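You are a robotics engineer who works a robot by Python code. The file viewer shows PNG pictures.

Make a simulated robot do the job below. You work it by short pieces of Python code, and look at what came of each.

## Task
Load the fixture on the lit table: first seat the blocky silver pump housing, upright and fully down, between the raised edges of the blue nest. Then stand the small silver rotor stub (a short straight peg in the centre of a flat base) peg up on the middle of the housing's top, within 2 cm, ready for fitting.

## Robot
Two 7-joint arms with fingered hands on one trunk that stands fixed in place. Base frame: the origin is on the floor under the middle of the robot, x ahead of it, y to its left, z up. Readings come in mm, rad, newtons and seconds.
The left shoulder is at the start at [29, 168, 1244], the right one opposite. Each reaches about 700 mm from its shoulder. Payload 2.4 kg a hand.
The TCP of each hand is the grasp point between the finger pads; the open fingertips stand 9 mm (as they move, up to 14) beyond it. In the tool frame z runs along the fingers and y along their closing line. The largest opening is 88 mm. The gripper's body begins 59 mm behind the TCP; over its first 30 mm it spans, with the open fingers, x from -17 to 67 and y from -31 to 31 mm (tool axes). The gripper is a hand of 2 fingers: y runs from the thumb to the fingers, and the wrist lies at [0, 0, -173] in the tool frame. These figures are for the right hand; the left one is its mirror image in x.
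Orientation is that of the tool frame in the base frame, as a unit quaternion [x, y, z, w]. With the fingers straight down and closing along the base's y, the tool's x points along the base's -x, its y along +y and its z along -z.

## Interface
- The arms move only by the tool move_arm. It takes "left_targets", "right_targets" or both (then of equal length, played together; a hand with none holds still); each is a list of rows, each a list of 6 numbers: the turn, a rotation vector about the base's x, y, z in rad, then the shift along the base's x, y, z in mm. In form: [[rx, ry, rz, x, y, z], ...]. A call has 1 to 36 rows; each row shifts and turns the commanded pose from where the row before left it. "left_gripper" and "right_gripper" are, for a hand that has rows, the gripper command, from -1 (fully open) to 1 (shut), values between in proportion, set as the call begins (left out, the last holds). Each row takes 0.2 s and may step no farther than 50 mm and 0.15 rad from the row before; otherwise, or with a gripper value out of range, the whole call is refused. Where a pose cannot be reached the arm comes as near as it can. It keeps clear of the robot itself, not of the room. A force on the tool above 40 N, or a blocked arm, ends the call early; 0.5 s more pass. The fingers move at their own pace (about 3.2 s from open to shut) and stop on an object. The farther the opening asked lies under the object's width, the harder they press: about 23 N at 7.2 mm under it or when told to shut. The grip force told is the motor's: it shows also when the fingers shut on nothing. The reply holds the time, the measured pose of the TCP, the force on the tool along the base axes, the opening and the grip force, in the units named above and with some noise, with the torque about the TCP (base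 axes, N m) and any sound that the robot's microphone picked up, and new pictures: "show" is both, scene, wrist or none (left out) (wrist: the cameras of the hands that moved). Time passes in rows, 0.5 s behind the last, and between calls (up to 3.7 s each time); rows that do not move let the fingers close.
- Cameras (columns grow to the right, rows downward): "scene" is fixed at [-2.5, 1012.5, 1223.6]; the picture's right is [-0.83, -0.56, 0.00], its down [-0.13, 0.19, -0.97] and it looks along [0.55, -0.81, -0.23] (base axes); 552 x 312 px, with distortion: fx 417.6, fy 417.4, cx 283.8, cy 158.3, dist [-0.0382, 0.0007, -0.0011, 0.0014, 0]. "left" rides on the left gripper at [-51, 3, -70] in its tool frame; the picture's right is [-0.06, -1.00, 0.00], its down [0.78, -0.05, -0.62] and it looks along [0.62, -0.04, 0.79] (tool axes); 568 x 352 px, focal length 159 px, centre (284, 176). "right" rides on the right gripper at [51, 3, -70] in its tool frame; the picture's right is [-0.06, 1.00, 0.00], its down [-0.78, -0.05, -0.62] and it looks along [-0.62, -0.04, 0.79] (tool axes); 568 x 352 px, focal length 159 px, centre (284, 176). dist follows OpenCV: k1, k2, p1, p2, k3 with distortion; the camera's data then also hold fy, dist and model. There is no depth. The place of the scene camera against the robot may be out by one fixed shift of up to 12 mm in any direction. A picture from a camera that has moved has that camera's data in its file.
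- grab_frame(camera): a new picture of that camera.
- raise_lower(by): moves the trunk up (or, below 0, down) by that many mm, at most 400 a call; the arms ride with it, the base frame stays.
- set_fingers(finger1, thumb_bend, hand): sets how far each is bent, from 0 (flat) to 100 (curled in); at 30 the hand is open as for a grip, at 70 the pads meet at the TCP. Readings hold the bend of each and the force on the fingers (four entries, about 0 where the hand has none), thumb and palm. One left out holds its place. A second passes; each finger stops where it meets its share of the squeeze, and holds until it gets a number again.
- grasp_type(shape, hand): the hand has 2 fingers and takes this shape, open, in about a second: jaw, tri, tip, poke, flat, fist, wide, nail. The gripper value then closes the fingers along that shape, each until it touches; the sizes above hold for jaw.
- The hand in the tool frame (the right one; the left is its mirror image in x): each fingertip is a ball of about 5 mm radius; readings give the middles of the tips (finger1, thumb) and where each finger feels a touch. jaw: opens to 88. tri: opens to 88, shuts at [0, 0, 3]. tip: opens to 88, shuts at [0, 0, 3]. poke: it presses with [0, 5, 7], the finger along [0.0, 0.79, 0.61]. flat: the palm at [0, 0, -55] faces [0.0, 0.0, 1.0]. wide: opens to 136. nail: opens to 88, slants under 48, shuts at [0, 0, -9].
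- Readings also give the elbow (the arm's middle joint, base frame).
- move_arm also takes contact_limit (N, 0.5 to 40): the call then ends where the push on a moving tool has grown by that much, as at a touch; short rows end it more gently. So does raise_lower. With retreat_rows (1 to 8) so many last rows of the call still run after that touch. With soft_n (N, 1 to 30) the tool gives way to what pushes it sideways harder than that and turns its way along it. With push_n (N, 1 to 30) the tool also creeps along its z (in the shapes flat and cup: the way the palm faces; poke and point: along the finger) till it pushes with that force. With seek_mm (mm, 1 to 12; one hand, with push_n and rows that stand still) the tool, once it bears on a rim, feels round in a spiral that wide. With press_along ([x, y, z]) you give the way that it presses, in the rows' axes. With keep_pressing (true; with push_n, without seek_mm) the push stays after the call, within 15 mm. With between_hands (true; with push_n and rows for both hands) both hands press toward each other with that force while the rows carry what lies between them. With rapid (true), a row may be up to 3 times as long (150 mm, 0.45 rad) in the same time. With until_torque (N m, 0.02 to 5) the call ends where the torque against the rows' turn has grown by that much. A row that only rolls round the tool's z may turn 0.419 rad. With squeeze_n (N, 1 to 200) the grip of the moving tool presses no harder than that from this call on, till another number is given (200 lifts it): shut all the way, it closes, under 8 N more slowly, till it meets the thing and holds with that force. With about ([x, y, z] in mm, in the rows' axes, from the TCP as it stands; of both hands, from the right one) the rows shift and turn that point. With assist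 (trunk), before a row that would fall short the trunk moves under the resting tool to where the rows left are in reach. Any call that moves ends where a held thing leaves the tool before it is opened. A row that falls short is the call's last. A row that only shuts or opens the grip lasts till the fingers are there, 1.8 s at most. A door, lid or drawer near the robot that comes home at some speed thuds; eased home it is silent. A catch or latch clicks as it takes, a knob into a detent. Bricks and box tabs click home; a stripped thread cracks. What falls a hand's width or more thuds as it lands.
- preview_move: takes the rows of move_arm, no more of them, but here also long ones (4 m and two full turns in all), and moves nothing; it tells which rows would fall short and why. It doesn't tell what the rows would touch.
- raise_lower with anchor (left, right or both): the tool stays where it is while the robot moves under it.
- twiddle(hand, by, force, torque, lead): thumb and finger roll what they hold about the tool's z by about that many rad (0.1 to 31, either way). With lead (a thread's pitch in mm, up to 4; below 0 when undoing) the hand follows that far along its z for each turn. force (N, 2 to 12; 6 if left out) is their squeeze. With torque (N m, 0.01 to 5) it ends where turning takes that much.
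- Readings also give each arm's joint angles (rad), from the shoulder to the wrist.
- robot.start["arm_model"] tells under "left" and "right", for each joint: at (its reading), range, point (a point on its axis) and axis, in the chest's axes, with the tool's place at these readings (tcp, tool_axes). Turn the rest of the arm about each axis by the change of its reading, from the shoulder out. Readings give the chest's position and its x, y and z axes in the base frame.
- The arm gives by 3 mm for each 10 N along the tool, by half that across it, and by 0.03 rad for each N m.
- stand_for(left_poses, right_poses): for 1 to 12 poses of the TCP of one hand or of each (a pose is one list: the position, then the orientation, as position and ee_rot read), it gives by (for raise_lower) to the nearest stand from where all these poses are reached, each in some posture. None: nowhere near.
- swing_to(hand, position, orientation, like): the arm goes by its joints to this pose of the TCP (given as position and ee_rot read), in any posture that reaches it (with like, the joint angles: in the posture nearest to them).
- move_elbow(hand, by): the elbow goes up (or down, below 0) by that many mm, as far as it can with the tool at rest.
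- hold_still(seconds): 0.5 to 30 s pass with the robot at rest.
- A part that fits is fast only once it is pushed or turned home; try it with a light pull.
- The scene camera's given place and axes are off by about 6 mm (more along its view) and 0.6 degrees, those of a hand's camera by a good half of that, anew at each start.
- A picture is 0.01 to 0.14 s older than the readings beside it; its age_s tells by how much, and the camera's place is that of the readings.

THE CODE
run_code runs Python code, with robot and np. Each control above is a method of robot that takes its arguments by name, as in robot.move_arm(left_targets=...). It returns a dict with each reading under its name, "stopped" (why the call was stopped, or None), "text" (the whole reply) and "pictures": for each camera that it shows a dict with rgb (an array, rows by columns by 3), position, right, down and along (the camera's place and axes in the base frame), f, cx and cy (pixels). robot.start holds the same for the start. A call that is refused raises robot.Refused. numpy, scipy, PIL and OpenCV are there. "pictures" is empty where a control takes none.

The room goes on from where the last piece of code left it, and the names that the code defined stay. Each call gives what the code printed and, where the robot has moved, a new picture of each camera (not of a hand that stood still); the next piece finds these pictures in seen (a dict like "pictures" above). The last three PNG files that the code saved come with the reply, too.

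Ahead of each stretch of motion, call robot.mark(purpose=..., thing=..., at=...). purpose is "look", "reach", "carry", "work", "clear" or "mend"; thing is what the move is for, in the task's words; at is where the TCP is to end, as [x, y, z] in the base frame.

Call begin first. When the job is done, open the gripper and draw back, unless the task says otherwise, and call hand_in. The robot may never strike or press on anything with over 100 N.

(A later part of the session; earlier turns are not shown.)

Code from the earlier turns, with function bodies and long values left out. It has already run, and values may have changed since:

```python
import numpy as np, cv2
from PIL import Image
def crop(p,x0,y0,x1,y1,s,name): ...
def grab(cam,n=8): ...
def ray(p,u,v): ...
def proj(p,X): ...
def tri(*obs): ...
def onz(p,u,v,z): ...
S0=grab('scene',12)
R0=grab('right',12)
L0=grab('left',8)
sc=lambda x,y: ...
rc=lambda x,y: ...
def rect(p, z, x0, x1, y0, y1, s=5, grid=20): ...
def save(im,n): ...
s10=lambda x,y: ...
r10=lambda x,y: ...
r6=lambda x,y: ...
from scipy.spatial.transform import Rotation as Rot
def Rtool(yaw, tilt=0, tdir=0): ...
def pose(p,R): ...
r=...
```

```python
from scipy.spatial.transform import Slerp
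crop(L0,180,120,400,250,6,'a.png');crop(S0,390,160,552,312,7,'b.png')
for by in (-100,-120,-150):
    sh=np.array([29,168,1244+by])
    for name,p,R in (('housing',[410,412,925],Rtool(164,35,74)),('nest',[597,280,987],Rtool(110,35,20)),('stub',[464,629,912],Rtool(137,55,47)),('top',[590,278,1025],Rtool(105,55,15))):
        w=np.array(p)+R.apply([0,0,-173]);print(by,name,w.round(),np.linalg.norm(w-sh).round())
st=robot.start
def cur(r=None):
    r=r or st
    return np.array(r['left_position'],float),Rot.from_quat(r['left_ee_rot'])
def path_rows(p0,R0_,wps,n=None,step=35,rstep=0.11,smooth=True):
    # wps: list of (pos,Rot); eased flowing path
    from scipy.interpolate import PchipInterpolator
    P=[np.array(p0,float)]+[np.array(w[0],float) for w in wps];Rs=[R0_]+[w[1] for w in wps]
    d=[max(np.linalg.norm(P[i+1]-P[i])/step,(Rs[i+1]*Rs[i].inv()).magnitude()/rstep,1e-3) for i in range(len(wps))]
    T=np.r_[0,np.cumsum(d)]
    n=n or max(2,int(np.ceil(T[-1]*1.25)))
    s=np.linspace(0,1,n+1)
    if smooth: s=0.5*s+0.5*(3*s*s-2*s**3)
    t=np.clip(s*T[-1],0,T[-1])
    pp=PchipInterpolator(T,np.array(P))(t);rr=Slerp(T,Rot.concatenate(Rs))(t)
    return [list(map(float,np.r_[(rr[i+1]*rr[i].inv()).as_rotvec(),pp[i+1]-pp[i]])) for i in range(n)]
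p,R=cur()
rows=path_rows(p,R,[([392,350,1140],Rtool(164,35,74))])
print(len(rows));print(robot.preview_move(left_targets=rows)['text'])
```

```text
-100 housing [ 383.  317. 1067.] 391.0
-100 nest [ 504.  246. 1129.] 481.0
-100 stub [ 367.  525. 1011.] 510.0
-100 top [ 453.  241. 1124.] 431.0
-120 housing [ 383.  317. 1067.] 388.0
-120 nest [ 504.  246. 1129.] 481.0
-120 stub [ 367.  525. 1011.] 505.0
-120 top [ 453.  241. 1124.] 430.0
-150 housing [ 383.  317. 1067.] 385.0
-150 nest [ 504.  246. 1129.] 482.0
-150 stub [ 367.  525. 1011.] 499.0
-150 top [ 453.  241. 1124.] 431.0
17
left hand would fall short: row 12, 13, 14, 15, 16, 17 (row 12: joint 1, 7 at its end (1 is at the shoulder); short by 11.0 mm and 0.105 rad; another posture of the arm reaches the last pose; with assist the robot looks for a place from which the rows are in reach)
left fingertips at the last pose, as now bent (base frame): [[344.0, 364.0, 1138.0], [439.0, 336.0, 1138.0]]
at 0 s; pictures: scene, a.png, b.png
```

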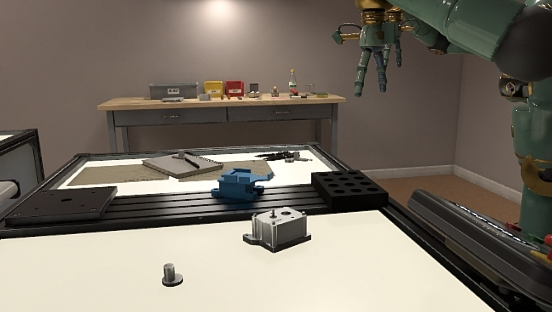

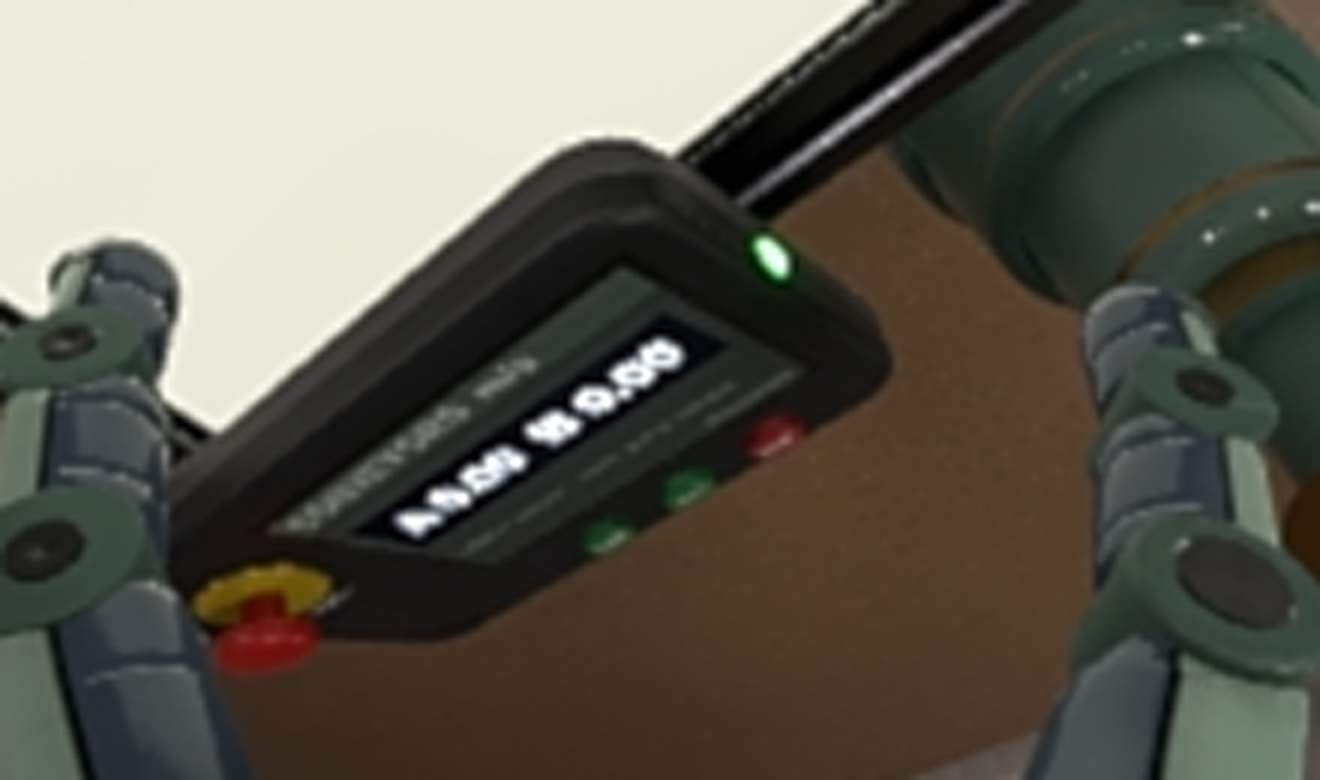

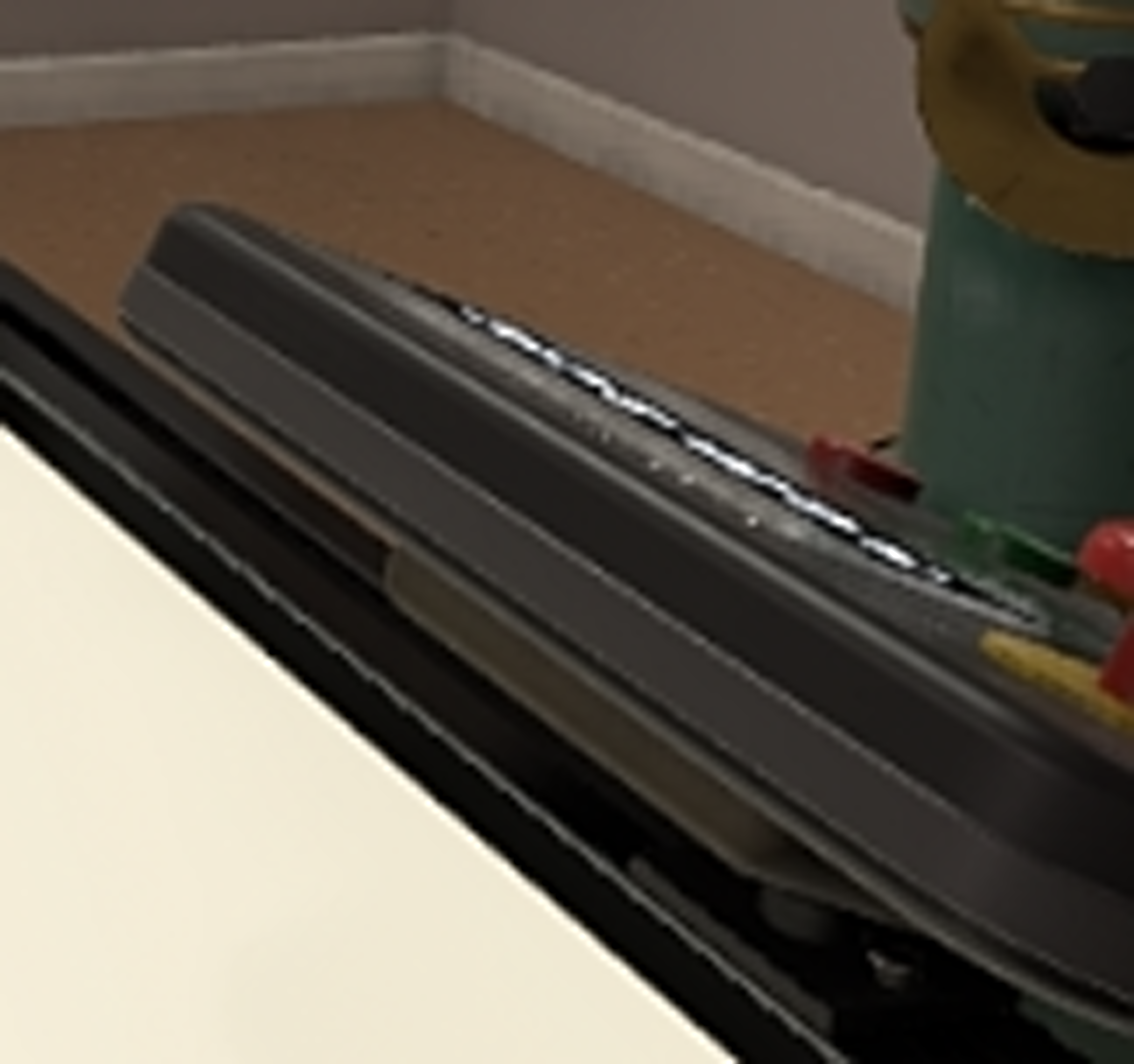

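```python
l6=lambda x,y:(L0,180+(x+.5)/6-.5,120+(y+.5)/6-.5)
s7=lambda x,y:(S0,390+(x+.5)/7-.5,160+(y+.5)/7-.5)
print('red btn',tri(l6(775,438),s7(865,462)));print('estop',tri(l6(265,645),s7(1150,560)));print('top corner',tri(l6(625,200),s7(195,205)))
print('top edge',onz(*l6(200,520),1000),onz(*s7(1030,730),1000))
AM=st['arm_model']['left'];at=np.array(AM['at']);rng=np.array(AM['range']);pts=np.array(AM['point']);axs=np.array(AM['axis'])
CH=np.array(st['chest position']);CA=np.array(st['chest axes']).T
def rotm(a,t):
    K=np.array([[0,-a[2],a[1]],[a[2],0,-a[0]],[-a[1],a[0],0]]);return np.eye(3)+np.sin(t)*K+(1-np.cos(t))*K@K
axs=axs/np.linalg.norm(axs,axis=1)[:,None]
def fk(q,by=0):
    R=np.eye(3);t=np.zeros(3);J=[];A=[]
    for i in range(7):
        J.append(R@pts[i]+t);A.append(R@axs[i])
        Ri=rotm(axs[i],q[i]-at[i]);t=t+R@(pts[i]-Ri@pts[i]);R=R@Ri
    c=CH+[0,0,by]
    return CA@(R@np.array(AM['tcp'])+t)+c,CA@R@np.array(AM['tool_axes']).T,np.array(J)@CA.T+c,np.array(A)@CA.T
print(fk(st['left_joint angles'])[0],fk(st['left_joint angles'])[2].round())
from scipy.optimize import least_squares
def ik(p,R,q0,by=0,w=0.3):
    Rm=R.as_matrix()
    def f(q):
        a,b,_,_=fk(q,by);return np.r_[a-p,200*Rot.from_matrix(b@Rm.T).as_rotvec(),w*(q-q0)]
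    r=least_squares(f,np.clip(q0,rng[:,0]+1e-3,rng[:,1]-1e-3),bounds=(rng[:,0],rng[:,1]),max_nfev=60)
    return r.x,np.linalg.norm(r.fun[:6])
rs=np.random.RandomState(0)
for name,p,R in (('pre',[392,350,1040],Rtool(164,35,74)),('housing',[410,412,925],Rtool(164,35,74)),('nest',[597,280,987],Rtool(110,35,20)),('stub',[464,629,912],Rtool(137,55,47))):
    sol=[]
    for k in range(30):
        q,e=ik(np.array(p),R,rs.uniform(rng[:,0],rng[:,1]),-100)
        if e<1: sol.append((q,fk(q,-100)[2][3]))
    print(name)
    for q,el in sorted(sol,key=lambda s:(np.sign(s[0][5]),s[1][2])): print('  ',q.round(2),el.round())
```

```text
red btn (array([ 43.2, 316.8, 972.3]), [4.1, 4.1])
estop (array([ -11. ,  504.8, 1033.8]), [2.0, 2.0])
top corner (array([ 177.4,  383.4, 1027.2]), [3.9, 3.9])
top edge [  20.   533.6 1000. ] [2.000e-01 4.977e+02 1.000e+03]
[ 249.11457838  388.57391866 1168.03847711] [[  29.  104. 1242.]
 [  29.  168. 1242.]
 [  22.  248. 1235.]
 [  29.  439. 1230.]
 [ 105.  441. 1268.]
 [ 249.  389. 1341.]
 [ 249.  389. 1286.]]
pre
   [ 0.88 -0.08  0.39  1.9  -0.97 -2.01  1.84] [248. 157. 982.]
   [ 0.99 -0.28  0.59  1.89 -1.17 -1.8   1.72] [ 258.  108. 1008.]
   [ 1.02 -0.32  0.64  1.89 -1.21 -1.74  1.7 ] [ 260.   98. 1016.]
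   [ 1.03 -0.33  0.66  1.89 -1.23 -1.72  1.69] [ 260.   95. 1019.]
   [ 1.09 -0.4   0.75  1.89 -1.29 -1.63  1.67] [ 262.   79. 1034.]
   [ 1.09 -0.4   0.75  1.89 -1.29 -1.63  1.67] [ 262.   79. 1034.]
   [ 1.46  1.13 -1.24  1.9   0.97 -2.01 -2.86] [ 167.  401. 1131.]
   [-0.89  2.08  0.89  1.89  1.27 -1.66 -2.69] [ 159.  394. 1219.]
   [-0.74  2.15  0.69  1.89  1.35 -1.55 -2.66] [ 159.  384. 1243.]
   [-0.58  2.31  0.42  1.89  1.47 -1.36 -2.63] [ 160.  361. 1282.]
   [ 0.88 -0.08  0.39  1.89  2.17  2.01 -1.3 ] [248. 157. 982.]
   [ 0.88 -0.08  0.39  1.89  2.17  2.01 -1.3 ] [248. 157. 982.]
   [ 0.93 -0.19  0.49  1.89  2.06  1.9  -1.37] [254. 130. 994.]
   [ 1.03 -0.33  0.65  1.89  1.92  1.73 -1.44] [ 260.   96. 1017.]
   [ 1.09 -0.4   0.75  1.89  1.85  1.63 -1.48] [ 262.   79. 1034.]
   [ 1.09 -0.4   0.75  1.89  1.85  1.63 -1.48] [ 262.   79. 1034.]
   [ 1.52  1.14 -1.31  1.9  -2.14  1.99  0.29] [ 167.  402. 1137.]
   [ 2.47  0.94 -2.57  1.9  -1.75  1.48  0.49] [ 159.  377. 1258.]
   [-0.65  2.23  0.54  1.89 -1.73  1.45  0.5 ] [ 159.  374. 1263.]
   [ 2.36 -0.39  2.4   1.89  0.57  0.43 -0.99] [ 230.   81. 1304.]
   [-0.49  2.57  0.14  1.9  -1.48  1.07  0.51] [ 168.  312. 1327.]
   [ 2.47 -0.26  2.57  1.89  0.06  0.38 -0.56] [ 219.  112. 1329.]
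housing
   [ 0.53  0.42  0.15  1.67 -0.22 -1.88  2.47] [169. 282. 939.]
   [ 0.52  0.61 -0.03  1.67  0.01 -1.91  2.68] [157. 321. 958.]
   [ 0.54  0.75 -0.18  1.67  0.19 -1.89  2.83] [150. 347. 978.]
   [ 0.6   0.9  -0.38  1.67  0.38 -1.84  3.  ] [ 145.  372. 1006.]
   [ 0.95  1.13 -0.98  1.67  0.7  -1.68 -3.  ] [ 147.  402. 1072.]
   [ 1.36 -0.4   1.52  1.67 -1.36 -0.93  1.61] [ 281.   87. 1080.]
   [ 1.59  1.18 -1.82  1.67  0.94 -1.47 -2.81] [ 158.  407. 1133.]
   [ 1.64  1.17 -1.88  1.67  0.96 -1.46 -2.8 ] [ 159.  406. 1138.]
   [-0.97  2.21  0.44  1.67  1.23 -1.12 -2.62] [ 187.  377. 1212.]
   [-0.86  2.57  0.    1.67  1.5  -0.74 -2.52] [ 224.  315. 1262.]
   [-0.86  2.57  0.    1.67  1.5  -0.74 -2.52] [ 224.  315. 1262.]
   [ 0.54  0.38  0.19  1.67  2.86  1.87 -0.72] [173. 272. 936.]
   [ 0.54  0.38  0.19  1.67  2.86  1.87 -0.72] [173. 272. 936.]
   [ 0.83 -0.18  0.8   1.67  2.21  1.48 -1.28] [235. 139. 967.]
   [ 0.56  0.82 -0.27  1.67 -2.86  1.87 -0.23] [147. 360. 991.]
   [ 1.08 -0.34  1.15  1.67  1.98  1.21 -1.43] [ 262.  102. 1019.]
   [ 0.91  1.12 -0.91  1.67 -2.46  1.7   0.12] [ 146.  401. 1066.]
   [ 1.29  1.18 -1.43  1.67 -2.3   1.57  0.25] [ 152.  408. 1106.]
   [ 2.01  1.06 -2.41  1.67 -2.03  1.28  0.45] [ 173.  395. 1181.]
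   [-0.86  2.57  0.    1.67 -1.64  0.74  0.62] [ 224.  315. 1262.]
nest
   [ 1.08  0.18  0.    1.02 -0.03 -1.47  1.78] [ 273.  217. 1033.]
   [ 1.12 -0.01  0.38  1.02 -0.38 -1.43  1.56] [ 281.  174. 1039.]
   [ 1.12  0.38 -0.38  1.02  0.31 -1.44  1.99] [ 267.  258. 1046.]
   [ 1.19  0.48 -0.64  1.02  0.51 -1.39  2.11] [ 264.  279. 1061.]
   [ 1.28  0.57 -0.91  1.02  0.71 -1.32  2.22] [ 262.  295. 1082.]
   [ 1.39 -0.29  1.16  1.02 -1.01 -1.16  1.24] [ 292.  115. 1095.]
   [ 1.45  0.64 -1.29  1.02  0.95 -1.2   2.34] [ 261.  307. 1113.]
   [ 1.47  0.64 -1.34  1.02  0.98 -1.18  2.35] [ 261.  308. 1116.]
   [ 1.54  0.65 -1.48  1.02  1.07 -1.13  2.38] [ 261.  310. 1129.]
   [ 1.69 -0.31  1.81  1.02 -1.5  -0.87  1.13] [ 295.  110. 1158.]
   [ 1.73  0.63 -1.9   1.02  1.33 -0.97  2.45] [ 262.  306. 1163.]
   [ 1.93 -0.18  2.38  1.02 -2.08 -0.58  1.22] [ 291.  139. 1209.]
   [ 1.97 -0.13  2.5   1.02 -2.24 -0.53  1.29] [ 290.  148. 1217.]
   [ 1.11  0.02  0.32  1.02  2.82  1.44 -1.54] [ 279.  181. 1037.]
   [ 1.24  0.54 -0.81  1.02 -2.5   1.35 -0.96] [ 262.  289. 1074.]
   [ 1.38  0.62 -1.15  1.02 -2.27  1.24 -0.84] [ 261.  304. 1101.]
   [ 1.49  0.65 -1.39  1.02 -2.13  1.17 -0.78] [ 261.  309. 1120.]
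   [ 1.67 -0.32  1.77  1.02  1.67  0.89 -2.01] [ 295.  109. 1154.]
   [ 1.94  0.52 -2.41  1.02 -1.44  0.75 -0.67] [ 267.  285. 1203.]
stub
   [ 0.86  0.63  0.6   0.67 -0.06 -0.7   1.53] [ 199.  339. 1017.]
   [ 0.89  0.6   0.68  0.67 -0.11 -0.7   1.48] [ 203.  335. 1018.]
   [ 0.8   0.73  0.3   0.67  0.13 -0.69  1.72] [ 184.  354. 1019.]
   [ 0.78  0.78  0.17  0.67  0.21 -0.68  1.8 ] [ 178.  360. 1022.]
   [ 1.01  0.51  1.05  0.67 -0.35 -0.66  1.24] [ 223.  320. 1028.]
   [ 0.8   0.93 -0.31  0.67  0.47 -0.63  2.06] [ 165.  379. 1039.]
   [ 0.82  0.96 -0.43  0.67  0.53 -0.61  2.11] [ 163.  383. 1044.]
   [ 1.2   0.46  1.49  0.67 -0.64 -0.57  0.95] [ 242.  312. 1054.]
   [ 1.03  1.08 -1.08  0.67  0.78 -0.51  2.37] [ 162.  394. 1071.]
   [ 1.29  1.1  -1.7   0.67  0.98 -0.4   2.57] [ 168.  396. 1094.]
   [ 0.97  0.53  0.94  0.67  2.86  0.67 -1.83] [ 217.  324. 1024.]
   [ 0.79  0.91 -0.25  0.67 -2.7   0.64 -1.11] [ 166.  377. 1036.]
   [ 0.96  1.06 -0.92  0.67 -2.41  0.53 -0.83] [ 161.  392. 1064.]
   [ 0.98  1.06 -0.95  0.67 -2.4   0.53 -0.82] [ 161.  393. 1066.]
   [ 1.1   1.09 -1.26  0.67 -2.3   0.48 -0.71] [ 163.  395. 1078.]
   [ 1.43  0.5   2.03  0.67  2.16  0.4  -2.52] [ 250.  318. 1092.]
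   [ 1.29  1.1  -1.68  0.67 -2.16  0.4  -0.58] [ 168.  396. 1093.]
   [ 1.44  1.08 -2.05  0.67 -2.05  0.33 -0.46] [ 175.  394. 1105.]
   [ 1.59  1.02 -2.45  0.67 -1.9   0.24 -0.32] [ 186.  389. 1118.]
   [ 1.62  1.   -2.57  0.67 -1.86  0.21 -0.28] [ 189.  386. 1121.]
at 0 s; pictures: none, as the robot has not moved
```

```python
q0=np.array(st['left_joint angles'])
pL,RL=np.array([470,325,1050.]),Rtool(140,35,50)
for like in ([1.5,0.95,-1.7,1.6,-2.0,1.4,-0.2],[1.5,0.95,-1.7,1.6,1.1,-1.4,2.9],[0.6,0.3,0,1.6,0,-1.8,2.2]):
    q1,e=ik(pL,RL,np.array(like),0);print(q1.round(2),round(e,2))
    for s in np.linspace(0,1,9):
        a,b,J,_=fk(q0+(q1-q0)*s);d=pL-fk(q0)[0];v=a-fk(q0)[0];t=np.clip(v@d/(d@d),0,1)
        print('   ',a.round(),J[3].round(),np.linalg.norm(v-t*d).round())
    q=q1
    for name,p,R in (('pre',[398,370,990],Rtool(164,35,74)),('housing',[410,412,925],Rtool(164,35,74)),('nest',[597,280,987],Rtool(110,35,20))):
        q,e=ik(np.array(p),R,q,0);print(name,q.round(2),round(e,2),fk(q)[2][3].round())
```

```text
[ 1.55  1.01 -1.68  1.68 -2.23  1.44  0.07] 0.0
    [ 249.  389. 1168.] [  29.  439. 1230.] 0.0
    [ 335.  446. 1158.] [  31.  437. 1210.] 81.0
    [ 405.  482. 1186.] [  42.  434. 1188.] 152.0
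    [ 461.  454. 1231.] [  61.  428. 1171.] 186.0
    [ 496.  358. 1252.] [  89.  420. 1161.] 191.0
    [ 500.  238. 1215.] [ 120.  411. 1161.] 187.0
    [ 481.  172. 1123.] [ 151.  401. 1173.] 170.0
    [ 467.  211. 1040.] [ 178.  391. 1197.] 114.0
    [ 470.  325. 1050.] [ 197.  382. 1230.] 0.0
pre [ 1.42  1.12 -1.73  1.76 -2.28  1.53  0.49] 0.0 [ 168.  399. 1211.]
housing [ 1.29  1.06 -1.77  1.48 -2.33  1.27  0.44] 0.0 [ 175.  390. 1188.]
nest [ 1.41  0.58 -1.66  0.88 -2.05  0.87 -0.68] 0.0 [ 265.  293. 1192.]
[ 1.07  0.94 -1.01  1.68  0.67 -1.64  3.  ] 0.0
    [ 249.  389. 1168.] [  29.  439. 1230.] 0.0
    [ 259.  407. 1139.] [  27.  437. 1210.] 31.0
    [ 273.  416. 1108.] [  32.  434. 1188.] 57.0
    [ 293.  415. 1076.] [  46.  428. 1167.] 76.0
    [ 321.  405. 1050.] [  68.  420. 1150.] 84.0
    [ 355.  388. 1031.] [  95.  410. 1140.] 80.0
    [ 392.  366. 1024.] [ 127.  399. 1138.] 65.0
    [ 431.  344. 1030.] [ 159.  386. 1147.] 38.0
    [ 470.  325. 1050.] [ 190.  373. 1165.] 0.0
pre [ 0.46  0.73 -0.29  1.76  0.19 -1.9   3.  ] 0.0 [ 138.  341. 1064.]
housing [ 0.42  0.71 -0.3   1.48  0.16 -1.6   2.98] 0.0 [ 133.  339. 1058.]
nest [ 1.    0.39 -0.51  0.88  0.35 -1.16  2.07] 0.0 [ 253.  257. 1116.]
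[ 0.65  0.33 -0.03  1.68 -0.13 -1.85  2.27] 0.0
    [ 249.  389. 1168.] [  29.  439. 1230.] 0.0
    [ 247.  433. 1143.] [  12.  435. 1196.] 51.0
    [ 248.  465. 1108.] [   7.  425. 1158.] 96.0
    [ 256.  479. 1069.] [  15.  409. 1118.] 131.0
    [ 278.  476. 1031.] [  37.  387. 1083.] 151.0
    [ 314.  457. 1004.] [  70.  361. 1055.] 152.0
    [362. 424. 994.] [ 111.  329. 1040.] 127.0
    [ 417.  379. 1008.] [ 156.  294. 1037.] 77.0
    [ 470.  325. 1050.] [ 199.  255. 1049.] 0.0
pre [ 0.42  0.32  0.11  1.76 -0.3  -1.88  2.54] 0.0 [ 149.  256. 1015.]
housing [ 0.39  0.35  0.15  1.48 -0.26 -1.58  2.59] 0.0 [ 143.  264. 1015.]
nest [ 0.95  0.2  -0.06  0.88  0.02 -1.2   1.85] 0.0 [ 255.  220. 1101.]
at 0 s; pictures: none, as the robot has not moved
```

```python
def show(r):
    global last
    last=r
    print(r['stopped'],'t',r.get('clock'))
    for k in ('position','ee_rot','wrist_force','ft_torque','finger_gap','grip_force','finger forces','fingertips','joint angles','elbow'): print(' ',k,r.get('left_'+k))
robot.mark(purpose='reach',thing='pump housing',at=list(pL))
r=robot.swing_to(hand='left',position=list(pL),orientation=list(RL.as_quat()),like=[1.55,1.01,-1.68,1.68,-2.23,1.44,0.07])
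show(r);print(r['text'])
L1=grab('left',8);S1=grab('scene',6)
print(L1['position'],L1['along'])
crop(L1,0,0,568,352,3,'a.png')
save(rect(L1,955,520,680,200,360,6),'b.png')
```

```text
None t 5.3
  position [469.2, 325.8, 1049.8]
  ee_rot [-0.404, 0.864, 0.125, 0.271]
  wrist_force [-0.9, 0.3, 0.1]
  ft_torque [0.05, 0.0, 0.01]
  finger_gap 88.1
  grip_force 0.0
  finger forces [0.0, 0.0, 0.0, 0.0, 0.0, 0.1]
  fingertips [[0.3, 48.8, 3.2], [0.0, -49.8, 3.3]]
  joint angles [1.52, 1.021, -1.63, 1.702, -2.248, 1.459, 0.066]
  elbow [193.0, 383.5, 1225.1]
clock: 5.3
left_position: [469.2, 325.8, 1049.8]
left_ee_rot: [-0.404, 0.864, 0.125, 0.271]
left_wrist_force: [-0.9, 0.3, 0.1]
left_ft_torque: [0.05, 0.0, 0.01]
left_finger_gap: 88.1
left_grip_force: 0.0
left_shape: jaw
left_bend: [30.0, 30.0]
left_finger forces: [0.0, 0.0, 0.0, 0.0, 0.0, 0.1]
left_fingertips: [[0.3, 48.8, 3.2], [0.0, -49.8, 3.3]]
left_joint angles: [1.52, 1.021, -1.63, 1.702, -2.248, 1.459, 0.066]
left_elbow: [193.0, 383.5, 1225.1]
right_position: [357.0, 14.2, 1201.0]
right_ee_rot: [0.0, 1.0, -0.002, -0.001]
right_wrist_force: [-0.2, -0.1, 0.3]
right_ft_torque: [-0.02, 0.03, -0.02]
right_finger_gap: 87.7
right_grip_force: 0.1
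right_shape: jaw
right_bend: [30.0, 30.0]
right_finger forces: [0.0, 0.1, 0.1, 0.0, 0.0, 0.0]
right_fingertips: [[0.8, 49.2, 4.1], [0.5, -49.7, 2.9]]
right_joint angles: [1.653, 0.234, -1.133, 1.649, 1.655, -2.014, -0.127]
right_elbow: [299.1, -207.6, 1267.4]
trunk travel left (down, up): [-473.0, 377.0]
chest position: [14.0, -0.1, 1243.9]
chest axes: [[0.9992, -0.0001, -0.0411], [0.0, 1.0, -0.0012], [0.0411, 0.0012, 0.9992]]
[ 468.3  328.4 1136.1] [-0.0095 -0.0728 -0.9973]
at 5 s; pictures: scene, left, a.png, b.png
```

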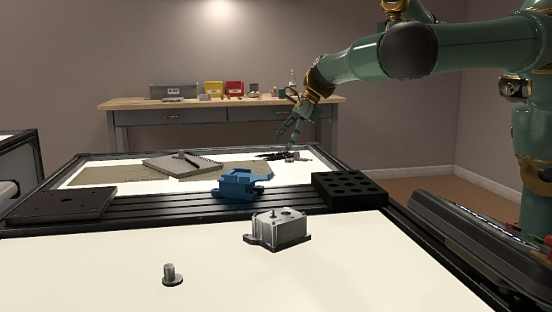

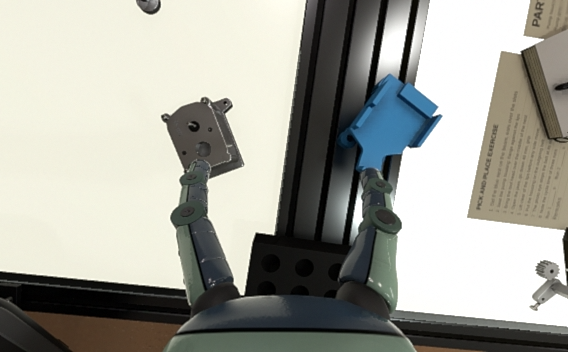

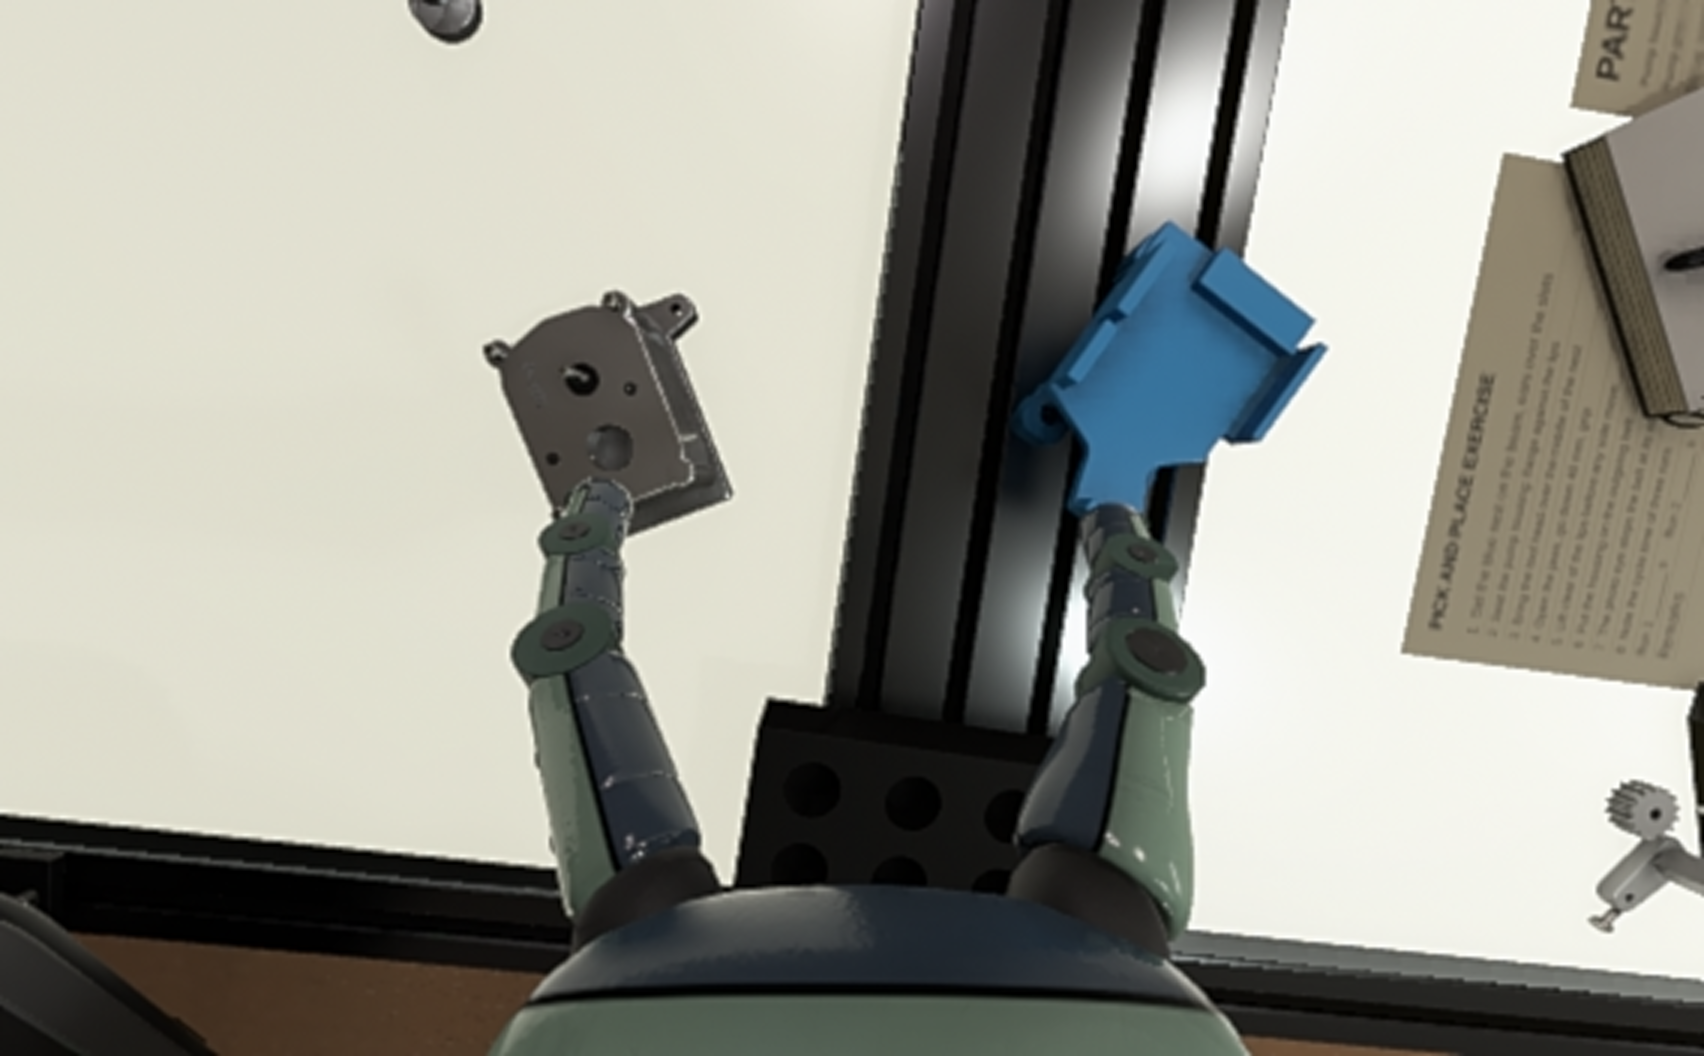

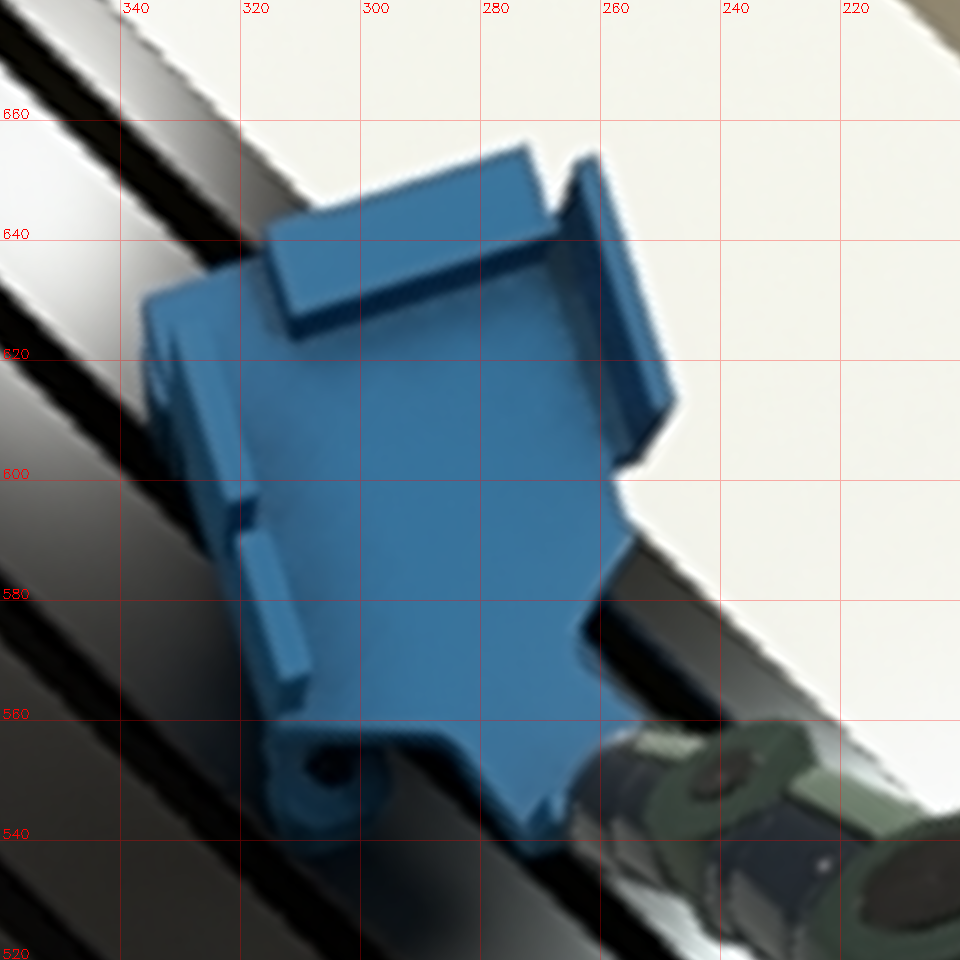

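```python
L1=grab('left',16)
crop(L1,150,85,260,190,10,'a.png')
crop(L1,330,65,450,185,10,'b.png')
c=crop(L1,460,40,568,240,7,'c.png');c=np.rot90(c,-1).astype(float);c=np.clip((c-80)*3,0,255).astype(np.uint8);save(np.ascontiguousarray(c),'c.png')
```

```text
at 5 s; pictures: a.png, b.png, c.png
```

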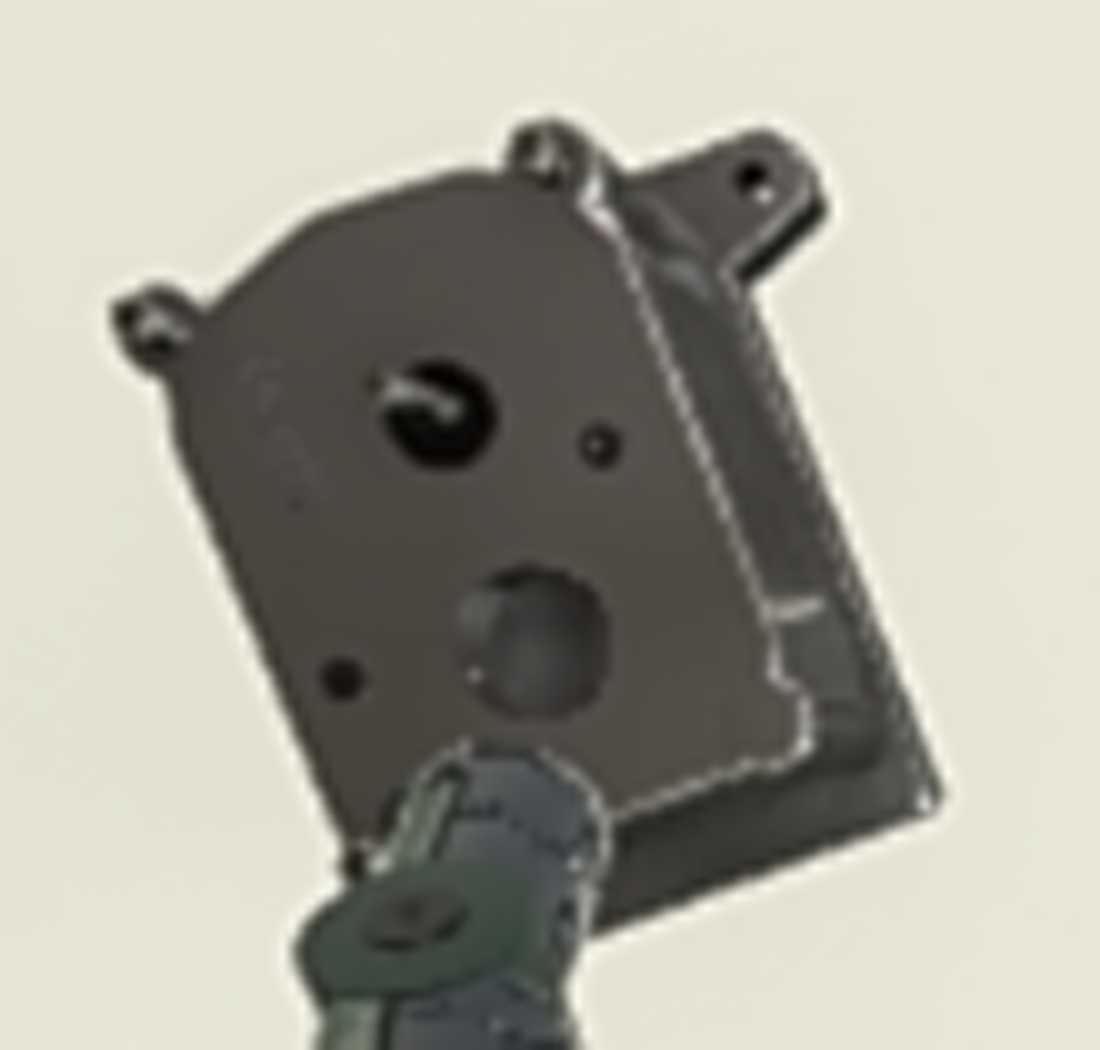

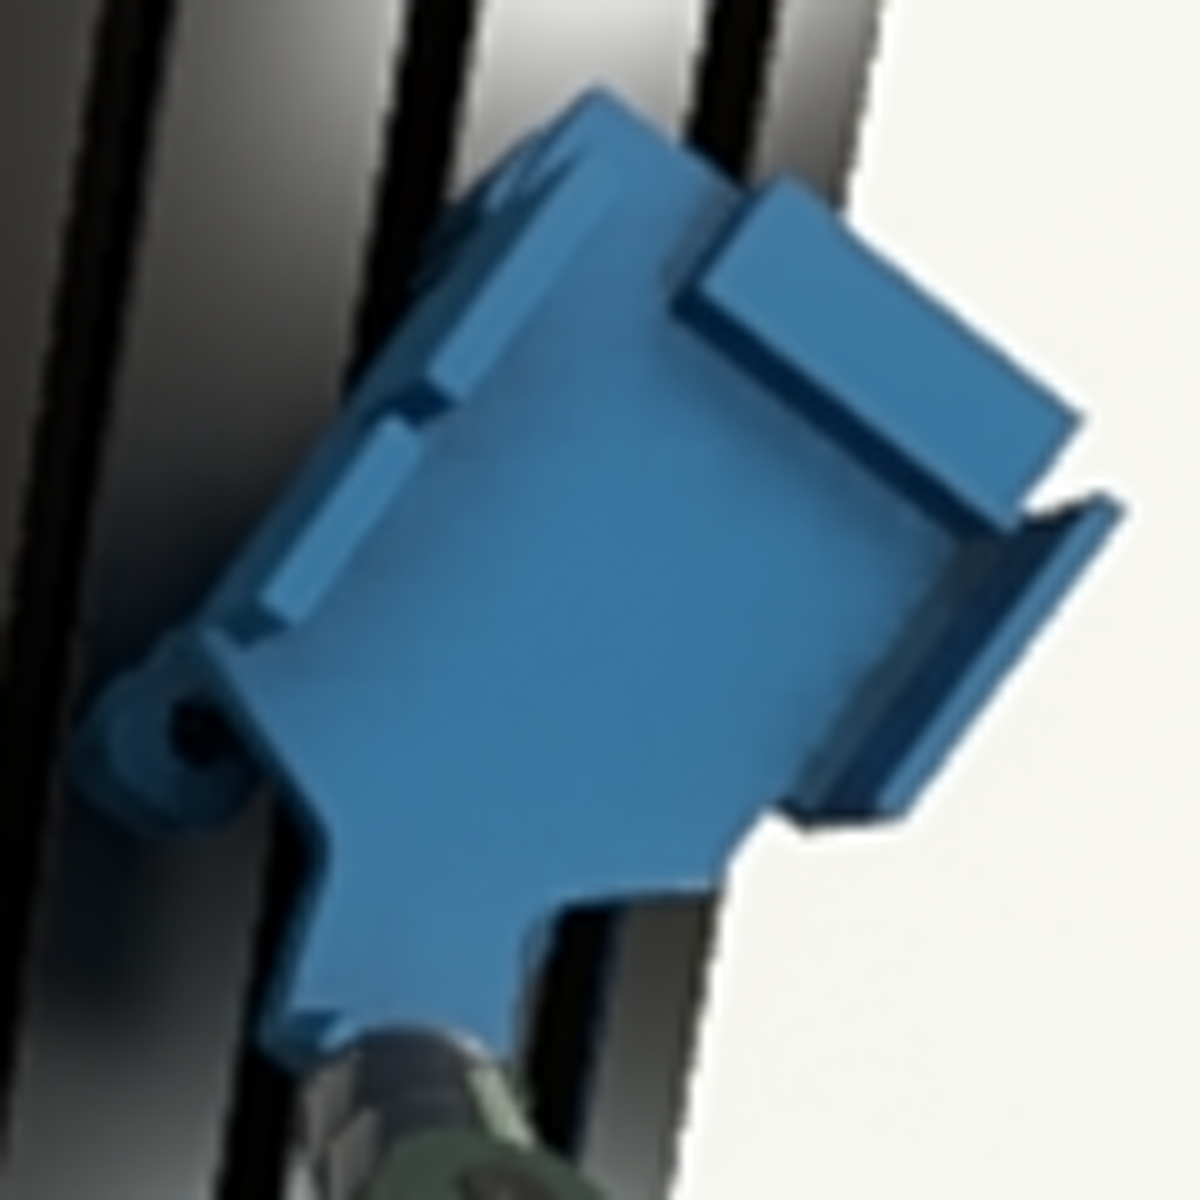

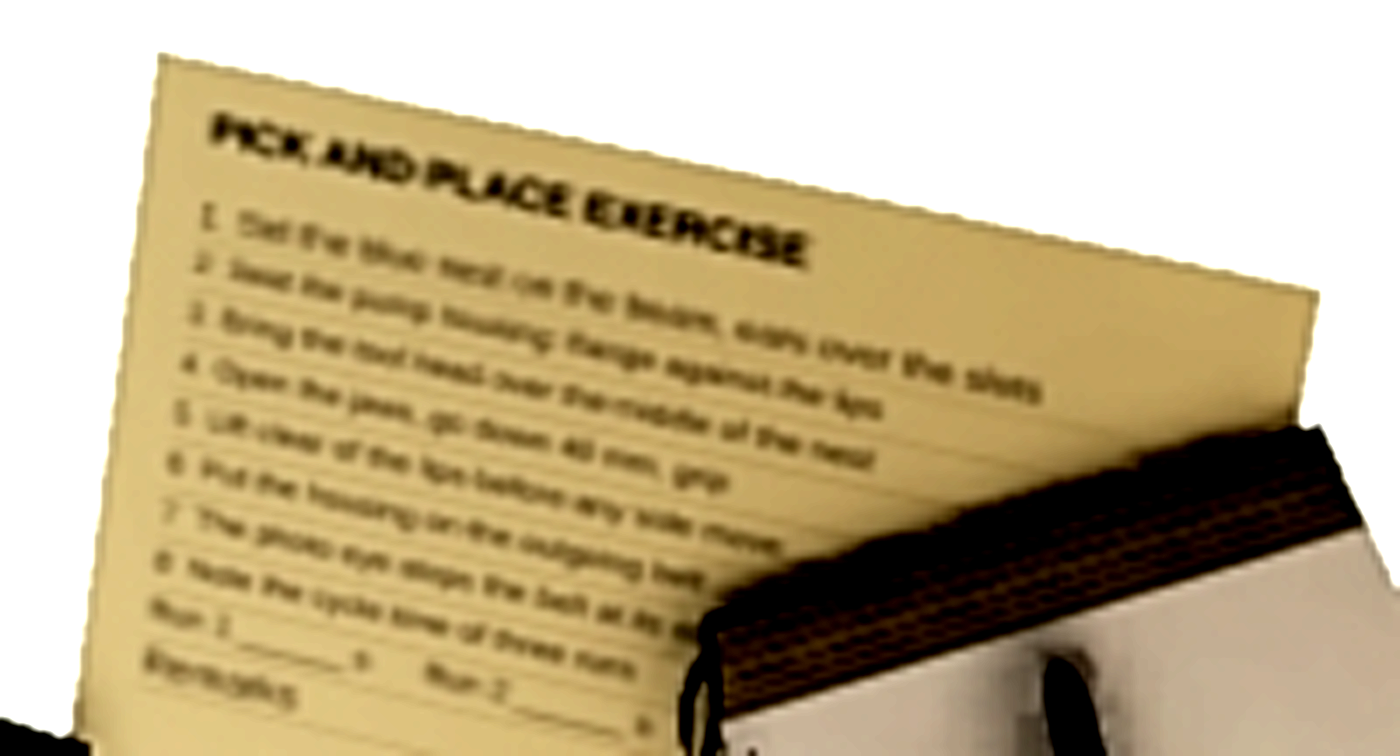

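```python
S0=grab('scene',30);R0=grab('right',12)
def enh(p,x0,y0,x1,y1,s,name,g=0.6,top=255):
    im=np.clip((p['rgbf']/top)**g*255,0,255).astype(np.uint8);return crop(im,x0,y0,x1,y1,s,name)
enh(S0,205,160,280,205,20,'a.png',0.6,200)
enh(L1,330,65,450,185,10,'b.png',0.7,180)
enh(S0,238,200,316,258,18,'c.png',0.7,255)
```

```text
at 5 s; pictures: a.png, b.png, c.png
```

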